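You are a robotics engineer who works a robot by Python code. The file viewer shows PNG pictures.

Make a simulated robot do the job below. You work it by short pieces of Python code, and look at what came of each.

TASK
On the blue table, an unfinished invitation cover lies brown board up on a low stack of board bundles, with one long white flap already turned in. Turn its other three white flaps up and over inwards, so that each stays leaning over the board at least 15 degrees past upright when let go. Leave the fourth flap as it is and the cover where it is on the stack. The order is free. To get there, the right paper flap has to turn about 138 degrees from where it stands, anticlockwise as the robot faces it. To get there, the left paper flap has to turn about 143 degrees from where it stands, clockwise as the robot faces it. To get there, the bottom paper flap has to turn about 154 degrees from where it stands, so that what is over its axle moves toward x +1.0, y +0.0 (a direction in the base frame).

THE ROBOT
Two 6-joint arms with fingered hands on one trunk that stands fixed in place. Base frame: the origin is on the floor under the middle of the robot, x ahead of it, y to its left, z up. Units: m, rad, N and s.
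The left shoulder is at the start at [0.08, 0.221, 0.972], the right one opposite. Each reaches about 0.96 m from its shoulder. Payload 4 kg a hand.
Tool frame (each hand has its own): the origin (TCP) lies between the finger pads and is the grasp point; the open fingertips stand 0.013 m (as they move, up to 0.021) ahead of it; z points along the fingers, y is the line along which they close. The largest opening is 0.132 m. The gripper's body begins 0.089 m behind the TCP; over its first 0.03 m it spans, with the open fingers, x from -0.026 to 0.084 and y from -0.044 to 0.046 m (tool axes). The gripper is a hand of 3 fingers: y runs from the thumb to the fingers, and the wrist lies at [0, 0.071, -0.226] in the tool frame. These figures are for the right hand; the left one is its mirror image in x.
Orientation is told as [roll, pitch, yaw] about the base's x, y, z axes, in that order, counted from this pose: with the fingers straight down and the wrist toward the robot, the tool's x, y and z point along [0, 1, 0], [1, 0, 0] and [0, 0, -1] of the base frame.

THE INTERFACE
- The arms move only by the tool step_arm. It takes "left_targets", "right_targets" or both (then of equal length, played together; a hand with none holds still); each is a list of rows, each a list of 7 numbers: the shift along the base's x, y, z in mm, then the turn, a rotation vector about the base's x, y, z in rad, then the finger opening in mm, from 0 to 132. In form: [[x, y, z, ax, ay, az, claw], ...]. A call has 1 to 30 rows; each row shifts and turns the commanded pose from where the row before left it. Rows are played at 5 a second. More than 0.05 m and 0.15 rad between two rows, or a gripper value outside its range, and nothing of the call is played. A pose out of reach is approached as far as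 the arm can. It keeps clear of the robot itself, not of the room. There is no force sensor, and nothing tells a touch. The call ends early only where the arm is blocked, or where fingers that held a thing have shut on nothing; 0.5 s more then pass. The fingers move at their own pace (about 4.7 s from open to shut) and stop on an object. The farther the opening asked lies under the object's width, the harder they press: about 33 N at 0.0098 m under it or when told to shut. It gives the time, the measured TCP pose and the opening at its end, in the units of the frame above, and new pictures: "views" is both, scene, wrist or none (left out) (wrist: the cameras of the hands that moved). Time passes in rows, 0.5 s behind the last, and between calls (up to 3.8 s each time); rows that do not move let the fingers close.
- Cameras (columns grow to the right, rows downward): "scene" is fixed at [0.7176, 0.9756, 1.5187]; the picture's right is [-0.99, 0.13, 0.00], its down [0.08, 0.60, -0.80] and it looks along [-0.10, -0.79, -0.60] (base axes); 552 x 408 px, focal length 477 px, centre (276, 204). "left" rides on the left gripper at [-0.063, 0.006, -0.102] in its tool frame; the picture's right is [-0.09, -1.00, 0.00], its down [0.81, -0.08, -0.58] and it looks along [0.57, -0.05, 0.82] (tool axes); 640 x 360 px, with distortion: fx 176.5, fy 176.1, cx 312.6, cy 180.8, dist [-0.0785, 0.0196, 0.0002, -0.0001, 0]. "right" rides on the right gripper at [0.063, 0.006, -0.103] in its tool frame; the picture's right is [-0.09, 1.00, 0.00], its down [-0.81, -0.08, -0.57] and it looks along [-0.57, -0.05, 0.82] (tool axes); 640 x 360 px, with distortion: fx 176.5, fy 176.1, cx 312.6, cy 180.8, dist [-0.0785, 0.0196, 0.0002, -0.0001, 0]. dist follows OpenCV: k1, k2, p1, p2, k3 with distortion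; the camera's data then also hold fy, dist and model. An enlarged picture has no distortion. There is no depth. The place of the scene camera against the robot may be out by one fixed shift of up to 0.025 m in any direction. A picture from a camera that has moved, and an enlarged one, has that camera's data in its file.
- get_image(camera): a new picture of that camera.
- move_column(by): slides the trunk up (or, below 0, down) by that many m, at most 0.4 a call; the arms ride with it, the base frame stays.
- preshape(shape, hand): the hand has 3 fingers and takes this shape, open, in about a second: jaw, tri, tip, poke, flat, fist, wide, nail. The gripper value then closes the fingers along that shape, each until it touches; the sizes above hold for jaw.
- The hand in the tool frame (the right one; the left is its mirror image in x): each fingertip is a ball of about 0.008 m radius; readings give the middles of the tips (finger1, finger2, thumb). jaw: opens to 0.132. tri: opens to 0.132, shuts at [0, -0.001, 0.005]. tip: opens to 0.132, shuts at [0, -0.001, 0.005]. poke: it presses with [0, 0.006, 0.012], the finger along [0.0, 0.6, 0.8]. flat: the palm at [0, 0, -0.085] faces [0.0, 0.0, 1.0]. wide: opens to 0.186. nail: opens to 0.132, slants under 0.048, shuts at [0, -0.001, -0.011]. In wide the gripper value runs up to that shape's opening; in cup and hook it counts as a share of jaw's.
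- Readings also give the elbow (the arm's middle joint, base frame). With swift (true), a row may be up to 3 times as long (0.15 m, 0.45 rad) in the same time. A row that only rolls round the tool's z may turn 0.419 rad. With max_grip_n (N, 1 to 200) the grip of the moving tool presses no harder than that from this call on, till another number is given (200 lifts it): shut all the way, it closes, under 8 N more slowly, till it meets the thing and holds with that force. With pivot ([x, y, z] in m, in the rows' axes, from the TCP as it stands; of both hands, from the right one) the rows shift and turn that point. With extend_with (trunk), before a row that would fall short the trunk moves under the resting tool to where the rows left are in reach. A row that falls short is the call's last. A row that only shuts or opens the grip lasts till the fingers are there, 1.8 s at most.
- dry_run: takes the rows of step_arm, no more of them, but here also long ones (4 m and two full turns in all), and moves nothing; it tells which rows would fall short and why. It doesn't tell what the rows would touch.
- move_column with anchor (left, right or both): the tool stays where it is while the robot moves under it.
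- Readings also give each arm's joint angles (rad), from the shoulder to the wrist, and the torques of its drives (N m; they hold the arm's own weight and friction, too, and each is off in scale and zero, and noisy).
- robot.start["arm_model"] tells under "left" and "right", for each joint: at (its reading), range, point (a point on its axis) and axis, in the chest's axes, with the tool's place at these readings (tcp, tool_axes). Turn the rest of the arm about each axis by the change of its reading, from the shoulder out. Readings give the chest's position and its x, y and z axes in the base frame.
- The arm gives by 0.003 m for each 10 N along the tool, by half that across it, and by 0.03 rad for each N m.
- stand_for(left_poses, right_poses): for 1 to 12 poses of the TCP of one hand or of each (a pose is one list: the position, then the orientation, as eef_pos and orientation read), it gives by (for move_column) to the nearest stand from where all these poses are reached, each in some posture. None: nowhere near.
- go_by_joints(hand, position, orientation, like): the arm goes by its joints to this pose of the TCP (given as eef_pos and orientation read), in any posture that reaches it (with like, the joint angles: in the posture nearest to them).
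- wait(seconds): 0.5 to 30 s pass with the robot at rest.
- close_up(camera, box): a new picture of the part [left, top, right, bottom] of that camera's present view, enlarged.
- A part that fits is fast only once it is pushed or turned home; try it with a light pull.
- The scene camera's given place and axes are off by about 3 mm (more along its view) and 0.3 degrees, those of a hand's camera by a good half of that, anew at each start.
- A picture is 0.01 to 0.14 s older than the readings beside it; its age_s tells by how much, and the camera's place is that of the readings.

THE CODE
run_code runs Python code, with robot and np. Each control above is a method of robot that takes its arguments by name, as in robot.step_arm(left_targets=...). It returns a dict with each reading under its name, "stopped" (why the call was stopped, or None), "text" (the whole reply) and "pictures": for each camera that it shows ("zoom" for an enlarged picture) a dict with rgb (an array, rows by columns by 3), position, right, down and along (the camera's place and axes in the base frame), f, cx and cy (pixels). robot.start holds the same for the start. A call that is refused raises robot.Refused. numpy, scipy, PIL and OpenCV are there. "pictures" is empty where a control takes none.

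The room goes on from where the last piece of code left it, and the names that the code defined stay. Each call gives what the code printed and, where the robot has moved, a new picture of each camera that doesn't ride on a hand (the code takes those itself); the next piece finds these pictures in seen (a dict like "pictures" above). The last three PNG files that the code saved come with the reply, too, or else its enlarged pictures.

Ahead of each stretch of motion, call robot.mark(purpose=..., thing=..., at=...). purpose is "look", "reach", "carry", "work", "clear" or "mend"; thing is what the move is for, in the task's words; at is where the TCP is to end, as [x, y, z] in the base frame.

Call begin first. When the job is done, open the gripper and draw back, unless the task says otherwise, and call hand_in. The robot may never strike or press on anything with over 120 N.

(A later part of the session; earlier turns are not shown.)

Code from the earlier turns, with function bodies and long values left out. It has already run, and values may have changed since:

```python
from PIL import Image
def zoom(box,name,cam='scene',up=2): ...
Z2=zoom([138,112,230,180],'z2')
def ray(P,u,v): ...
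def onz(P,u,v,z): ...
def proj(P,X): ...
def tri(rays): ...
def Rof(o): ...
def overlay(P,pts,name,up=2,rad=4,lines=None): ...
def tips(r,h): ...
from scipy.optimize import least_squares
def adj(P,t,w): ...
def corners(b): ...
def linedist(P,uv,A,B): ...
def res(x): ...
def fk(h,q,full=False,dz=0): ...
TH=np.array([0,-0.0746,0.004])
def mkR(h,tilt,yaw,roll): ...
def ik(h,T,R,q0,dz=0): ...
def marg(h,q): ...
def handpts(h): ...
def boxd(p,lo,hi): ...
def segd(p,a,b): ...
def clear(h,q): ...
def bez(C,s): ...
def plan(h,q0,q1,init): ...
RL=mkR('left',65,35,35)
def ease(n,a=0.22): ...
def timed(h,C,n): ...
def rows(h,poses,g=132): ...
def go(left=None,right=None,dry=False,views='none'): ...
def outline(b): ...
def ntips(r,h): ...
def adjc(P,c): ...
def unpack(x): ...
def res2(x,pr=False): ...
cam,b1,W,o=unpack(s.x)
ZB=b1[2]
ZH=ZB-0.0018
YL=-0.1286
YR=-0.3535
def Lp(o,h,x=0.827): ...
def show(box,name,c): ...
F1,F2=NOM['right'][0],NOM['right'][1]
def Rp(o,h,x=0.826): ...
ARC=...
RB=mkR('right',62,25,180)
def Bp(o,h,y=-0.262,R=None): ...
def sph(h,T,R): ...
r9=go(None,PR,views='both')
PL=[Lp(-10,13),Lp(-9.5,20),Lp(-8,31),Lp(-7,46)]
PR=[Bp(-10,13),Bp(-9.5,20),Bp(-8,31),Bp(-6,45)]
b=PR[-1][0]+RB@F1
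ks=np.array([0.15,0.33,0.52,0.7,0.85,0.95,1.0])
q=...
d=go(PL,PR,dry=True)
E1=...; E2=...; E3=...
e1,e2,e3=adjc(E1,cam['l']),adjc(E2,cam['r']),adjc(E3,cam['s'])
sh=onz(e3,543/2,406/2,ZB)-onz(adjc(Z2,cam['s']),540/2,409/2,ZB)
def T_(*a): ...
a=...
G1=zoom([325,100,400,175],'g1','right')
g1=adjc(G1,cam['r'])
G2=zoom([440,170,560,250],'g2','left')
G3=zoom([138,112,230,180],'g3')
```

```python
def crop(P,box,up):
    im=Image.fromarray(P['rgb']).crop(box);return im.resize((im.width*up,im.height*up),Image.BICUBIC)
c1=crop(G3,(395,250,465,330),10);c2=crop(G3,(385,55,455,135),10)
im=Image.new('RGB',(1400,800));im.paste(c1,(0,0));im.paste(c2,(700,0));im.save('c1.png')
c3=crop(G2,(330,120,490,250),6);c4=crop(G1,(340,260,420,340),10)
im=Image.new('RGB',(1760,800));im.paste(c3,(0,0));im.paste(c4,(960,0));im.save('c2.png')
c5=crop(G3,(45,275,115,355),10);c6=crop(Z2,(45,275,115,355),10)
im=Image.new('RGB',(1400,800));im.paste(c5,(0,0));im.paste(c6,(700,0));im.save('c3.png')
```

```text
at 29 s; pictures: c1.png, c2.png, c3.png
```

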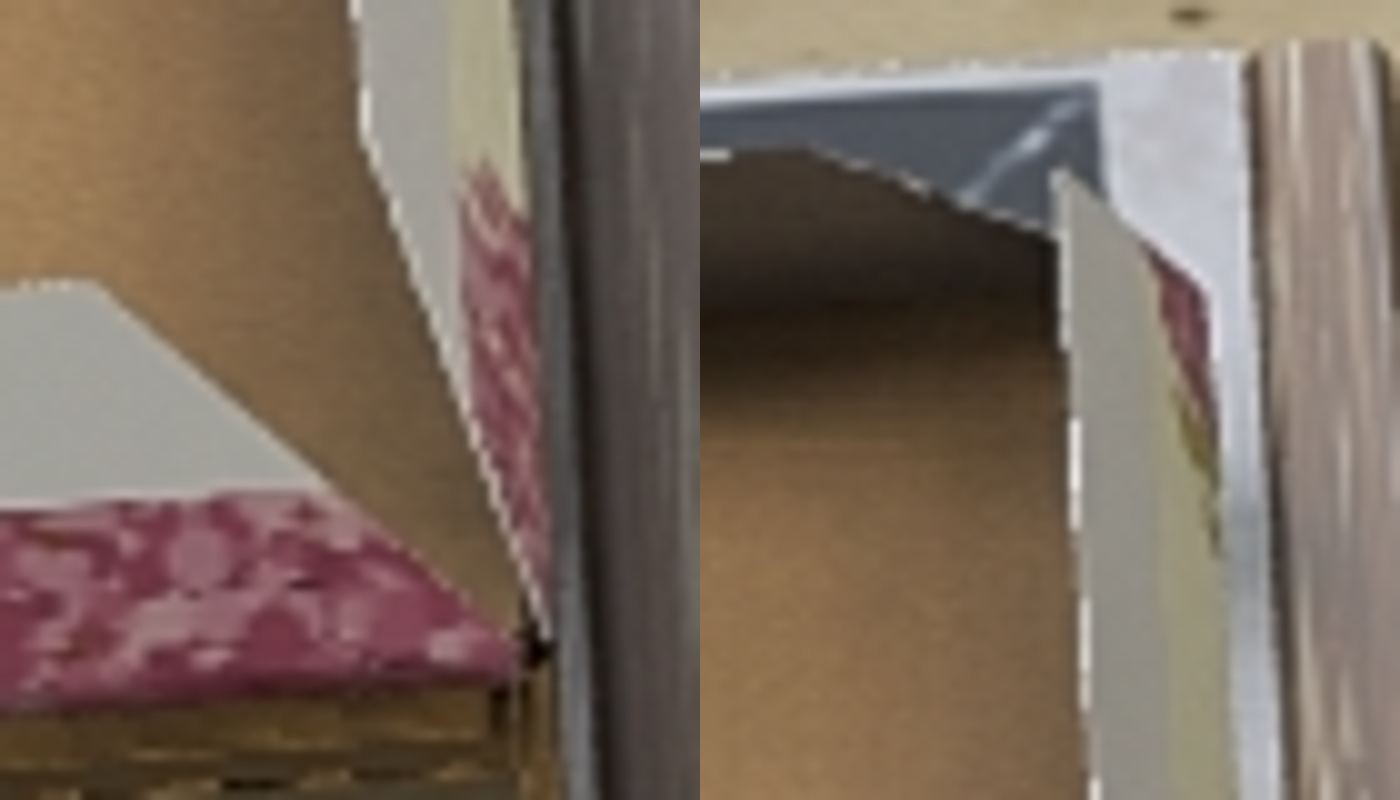

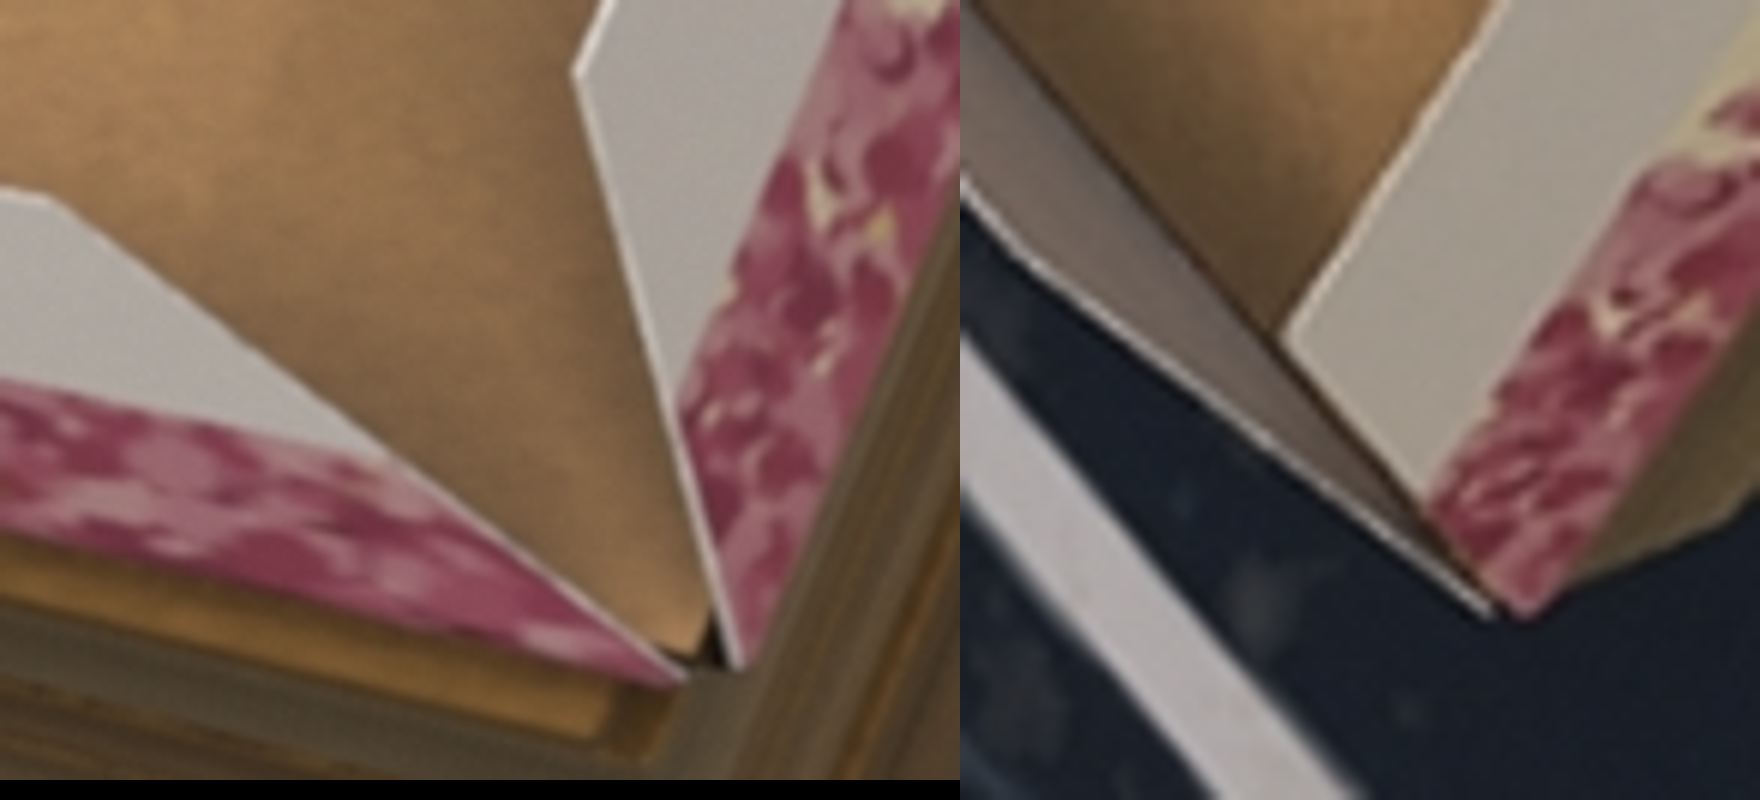

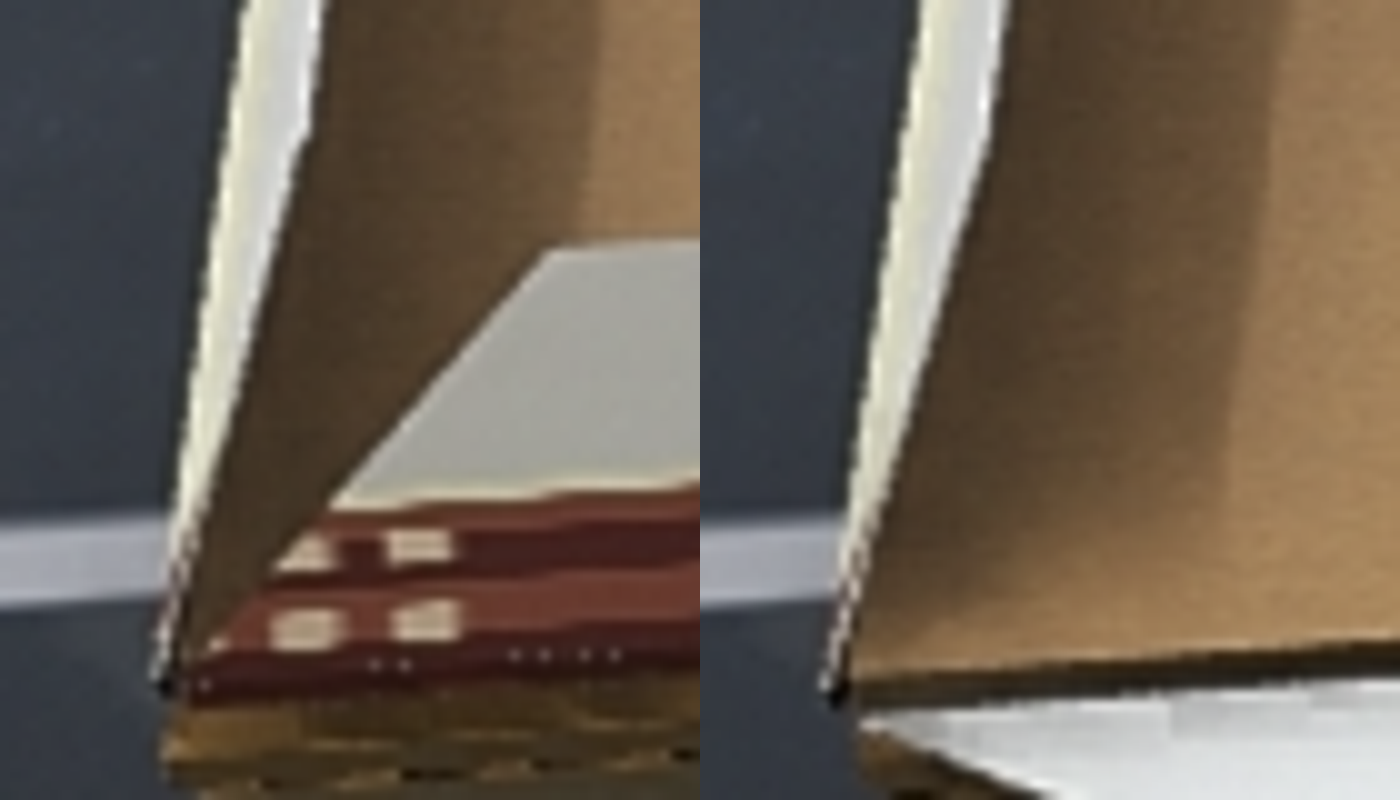

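```python
g1,g2,g3=adjc(G1,cam['r']),adjc(G2,cam['l']),adjc(G3,cam['s'])
def edge(ob,root=None):
    X=tri([ray(P,*a) for P,a,b in ob])[0] if root is None else np.array(root)
    def f(v): return np.concatenate([(proj(P,X+v)[0]-proj(P,X)[0])-(np.array(b)-a) for P,a,b in ob])
    s=least_squares(f,np.zeros(3),x_scale=0.01);return X,s.x,s.fun
ob=[(g3,(449.7,314.0),(431.3,263.0)),(g2,(330+738/6,120+668/6),(330+578/6,132)),(g1,(396.5,322.0),(372.7,293.8))]
X,v,f=edge(ob);print('bottom',X,v*1000,f,np.degrees(np.arctan2(v[0],v[2])),np.hypot(v[0],v[2]))
for i in range(3):
    X_,v_,f=edge(ob[:i]+ob[i+1:],X);print('  without',i,np.degrees(np.arctan2(v_[0],v_[2])))
X,v,f=edge([(g3,(447.3,317.0),(404.0,278.2)),(g2,(330+686/6,120+682/6),(338,120+200/6)),(g1,(393.0,321.2),(346.0,285.5))]);print('left',X,v*1000,f,np.degrees(np.arctan2(-v[1],v[2])),np.hypot(v[1],v[2]))
w=np.hypot(v[1],v[2]);Xl=X
# right flap: change of its free edge from the start (11.5 deg up)
H=np.array([0.835,YR-0.0008,0.8347])
def tipR(a,s): return H+s+w*np.array([0,np.sin(np.radians(a)),np.cos(np.radians(a))])
v0=proj(g3,tipR(-78.5,0))[0]*2
for a in [15,20,25,30,35]: print(a,(proj(g3,tipR(a,sh))[0]*2-v0),'seen',np.array([252+787,173+140])/2-np.array([265+795,168+136])/2)
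G4=zoom([450,20,610,120],'g4','left')
G5=zoom([340,0,500,60],'g5','right')
```

```text
bottom [ 0.7467 -0.1307  0.836 ] [  6.5295 -18.0409  16.6593] [-0.0218 -0.0481 -0.1057 -0.0625  0.2247  0.2119] 21.402421295352454 0.017893242907400082
  without 0 21.38458487633873
  without 1 21.585300294509036
  without 2 21.39761629038562
left [ 0.7479 -0.1294  0.8356] [17.9582 -9.6953 15.6322] [ 0.0257  0.9278  0.513  -0.2074 -1.1435 -0.4344] 31.807705912385355 0.018394681915465724
15 [ -6.0133 -11.0819] seen [-10.5   4.5]
20 [-5.9397 -6.5909] seen [-10.5   4.5]
25 [-5.7988 -1.715 ] seen [-10.5   4.5]
30 [-5.5917  3.5083] seen [-10.5   4.5]
35 [-5.3199  9.0382] seen [-10.5   4.5]
g4 3.24 times; it has an f, cx and cy of its own 571.9 -420.8 566.2 (358, 640, 3)
g5 3.66 times; it has an f, cx and cy of its own 645.4 -104.3 768.1 (358, 640, 3)
at 29 s; pictures: g4.png, g5.png
```

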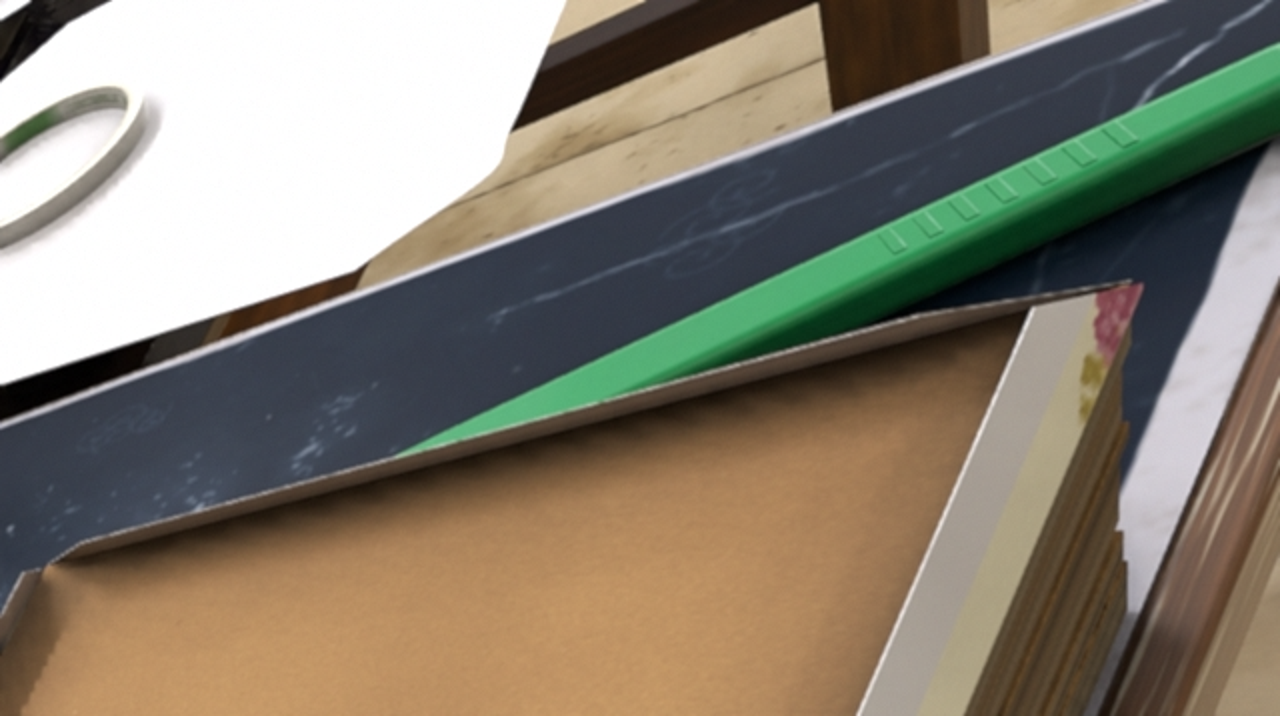

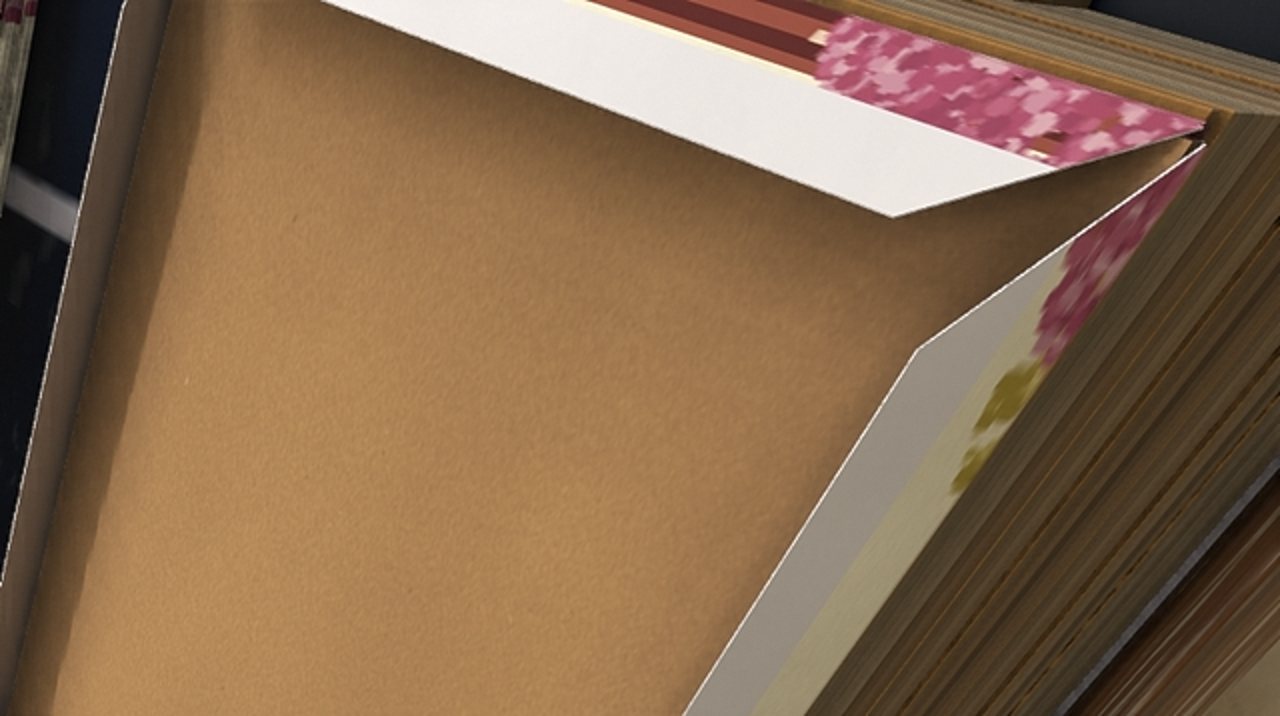

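```python
g4,g5=adjc(G4,cam['l']),adjc(G5,cam['r'])
X,v,f=edge([(g4,(1130/2,280/2),(914/2,313/2)),(g5,(1205/2,125/2),(893/2,217/2))]);print('right',X,v*1000,f,np.degrees(np.arctan2(v[1],v[2])))
X,v,f=edge([(g4,(1142/2,284/2),(1031/2,309/2)),(g5,(1205/2,143/2),(918/2,350/2)),(g3,(435.5,83.8),(420.8,71.8))]);print('bottom, right end',X,v*1000,f,np.degrees(np.arctan2(v[0],v[2])))
robot.wait(seconds=4)
H3=zoom([138,112,230,180],'h3');H5=zoom([340,0,500,60],'h5','right')
im=Image.new('RGB',(1600,800));im.paste(crop(G5,(420,30,620,230),4),(0,0));im.paste(crop(H5,(420,30,620,230),4),(800,0));im.save('cmp.png')
```

```text
right [ 0.7479 -0.3554  0.8379] [18.0551 10.9658 14.4325] [ 1.0884  0.9393 -0.8583 -0.6642] 37.227474372361186
bottom, right end [ 0.7475 -0.3544  0.8366] [ 6.5985 17.9269 16.408 ] [ 0.7136  0.4229 -0.5451 -0.4221 -0.292   0.1991] 21.90767300064041
h3 6.00 times; it has an f, cx and cy of its own 2860.8 828.0 552.0 (408, 552, 3)
h5 3.66 times; it has an f, cx and cy of its own 645.4 -104.3 768.1 (358, 640, 3)
at 33 s; pictures: scene, h3.png, h5.png, cmp.png
```

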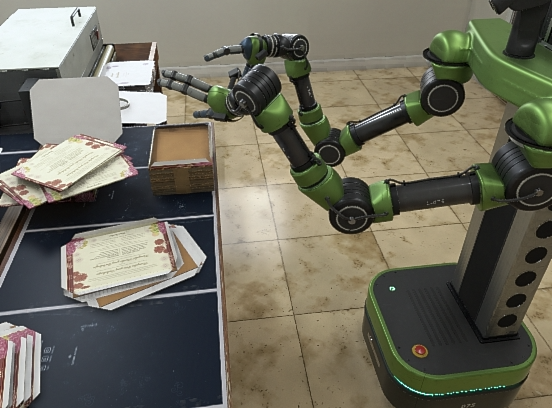

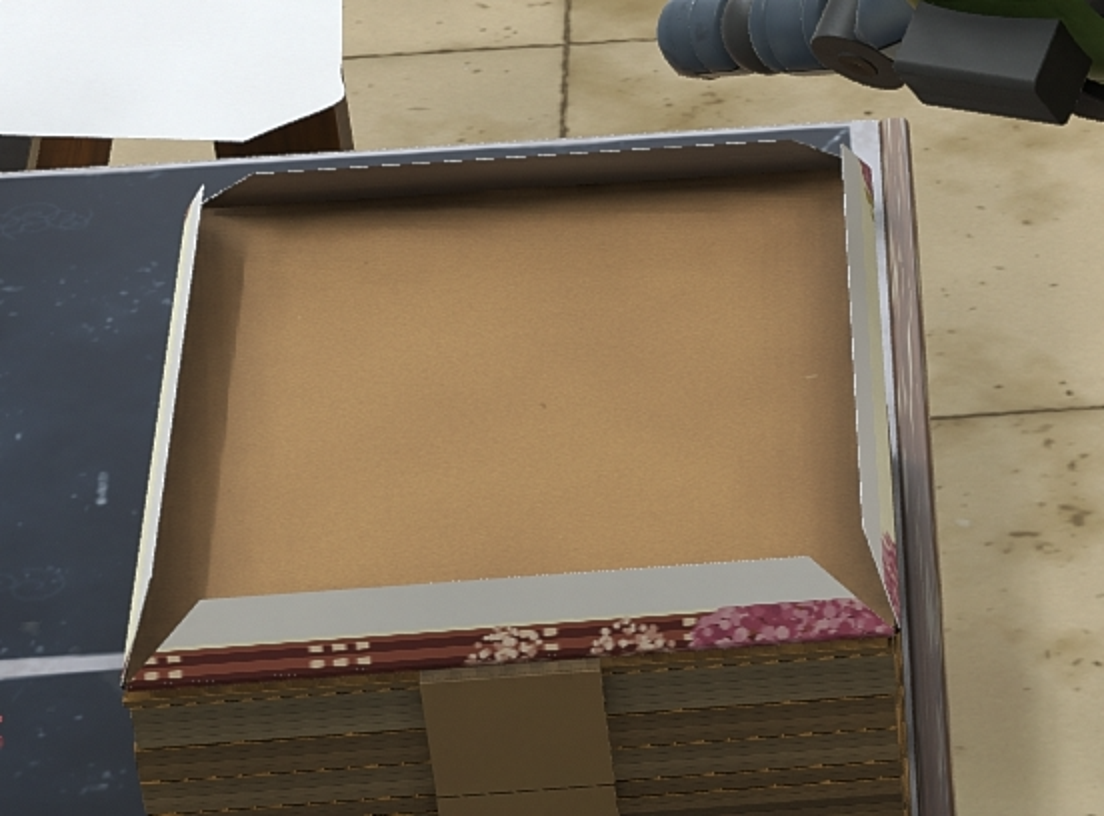

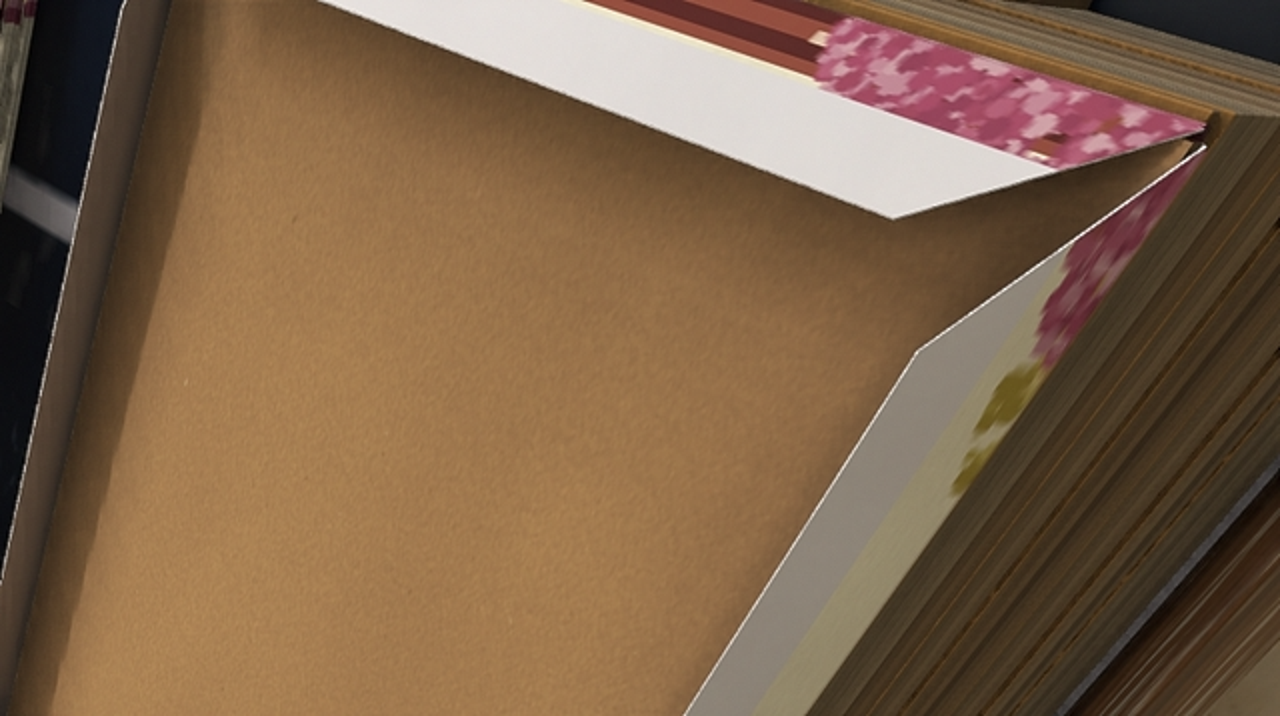

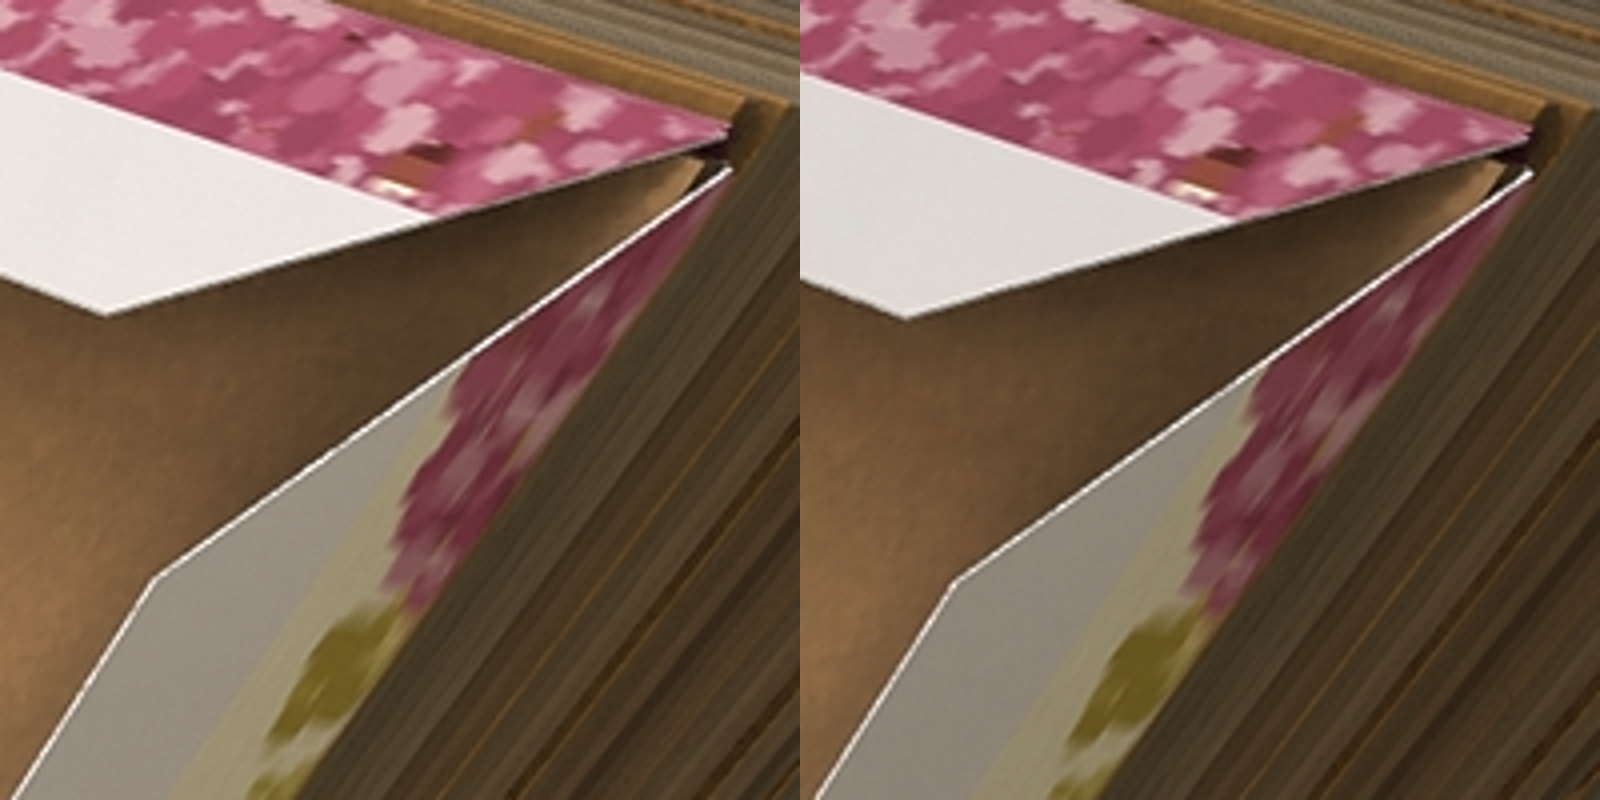

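Request:
hand_in()

```text
Handed in.
```

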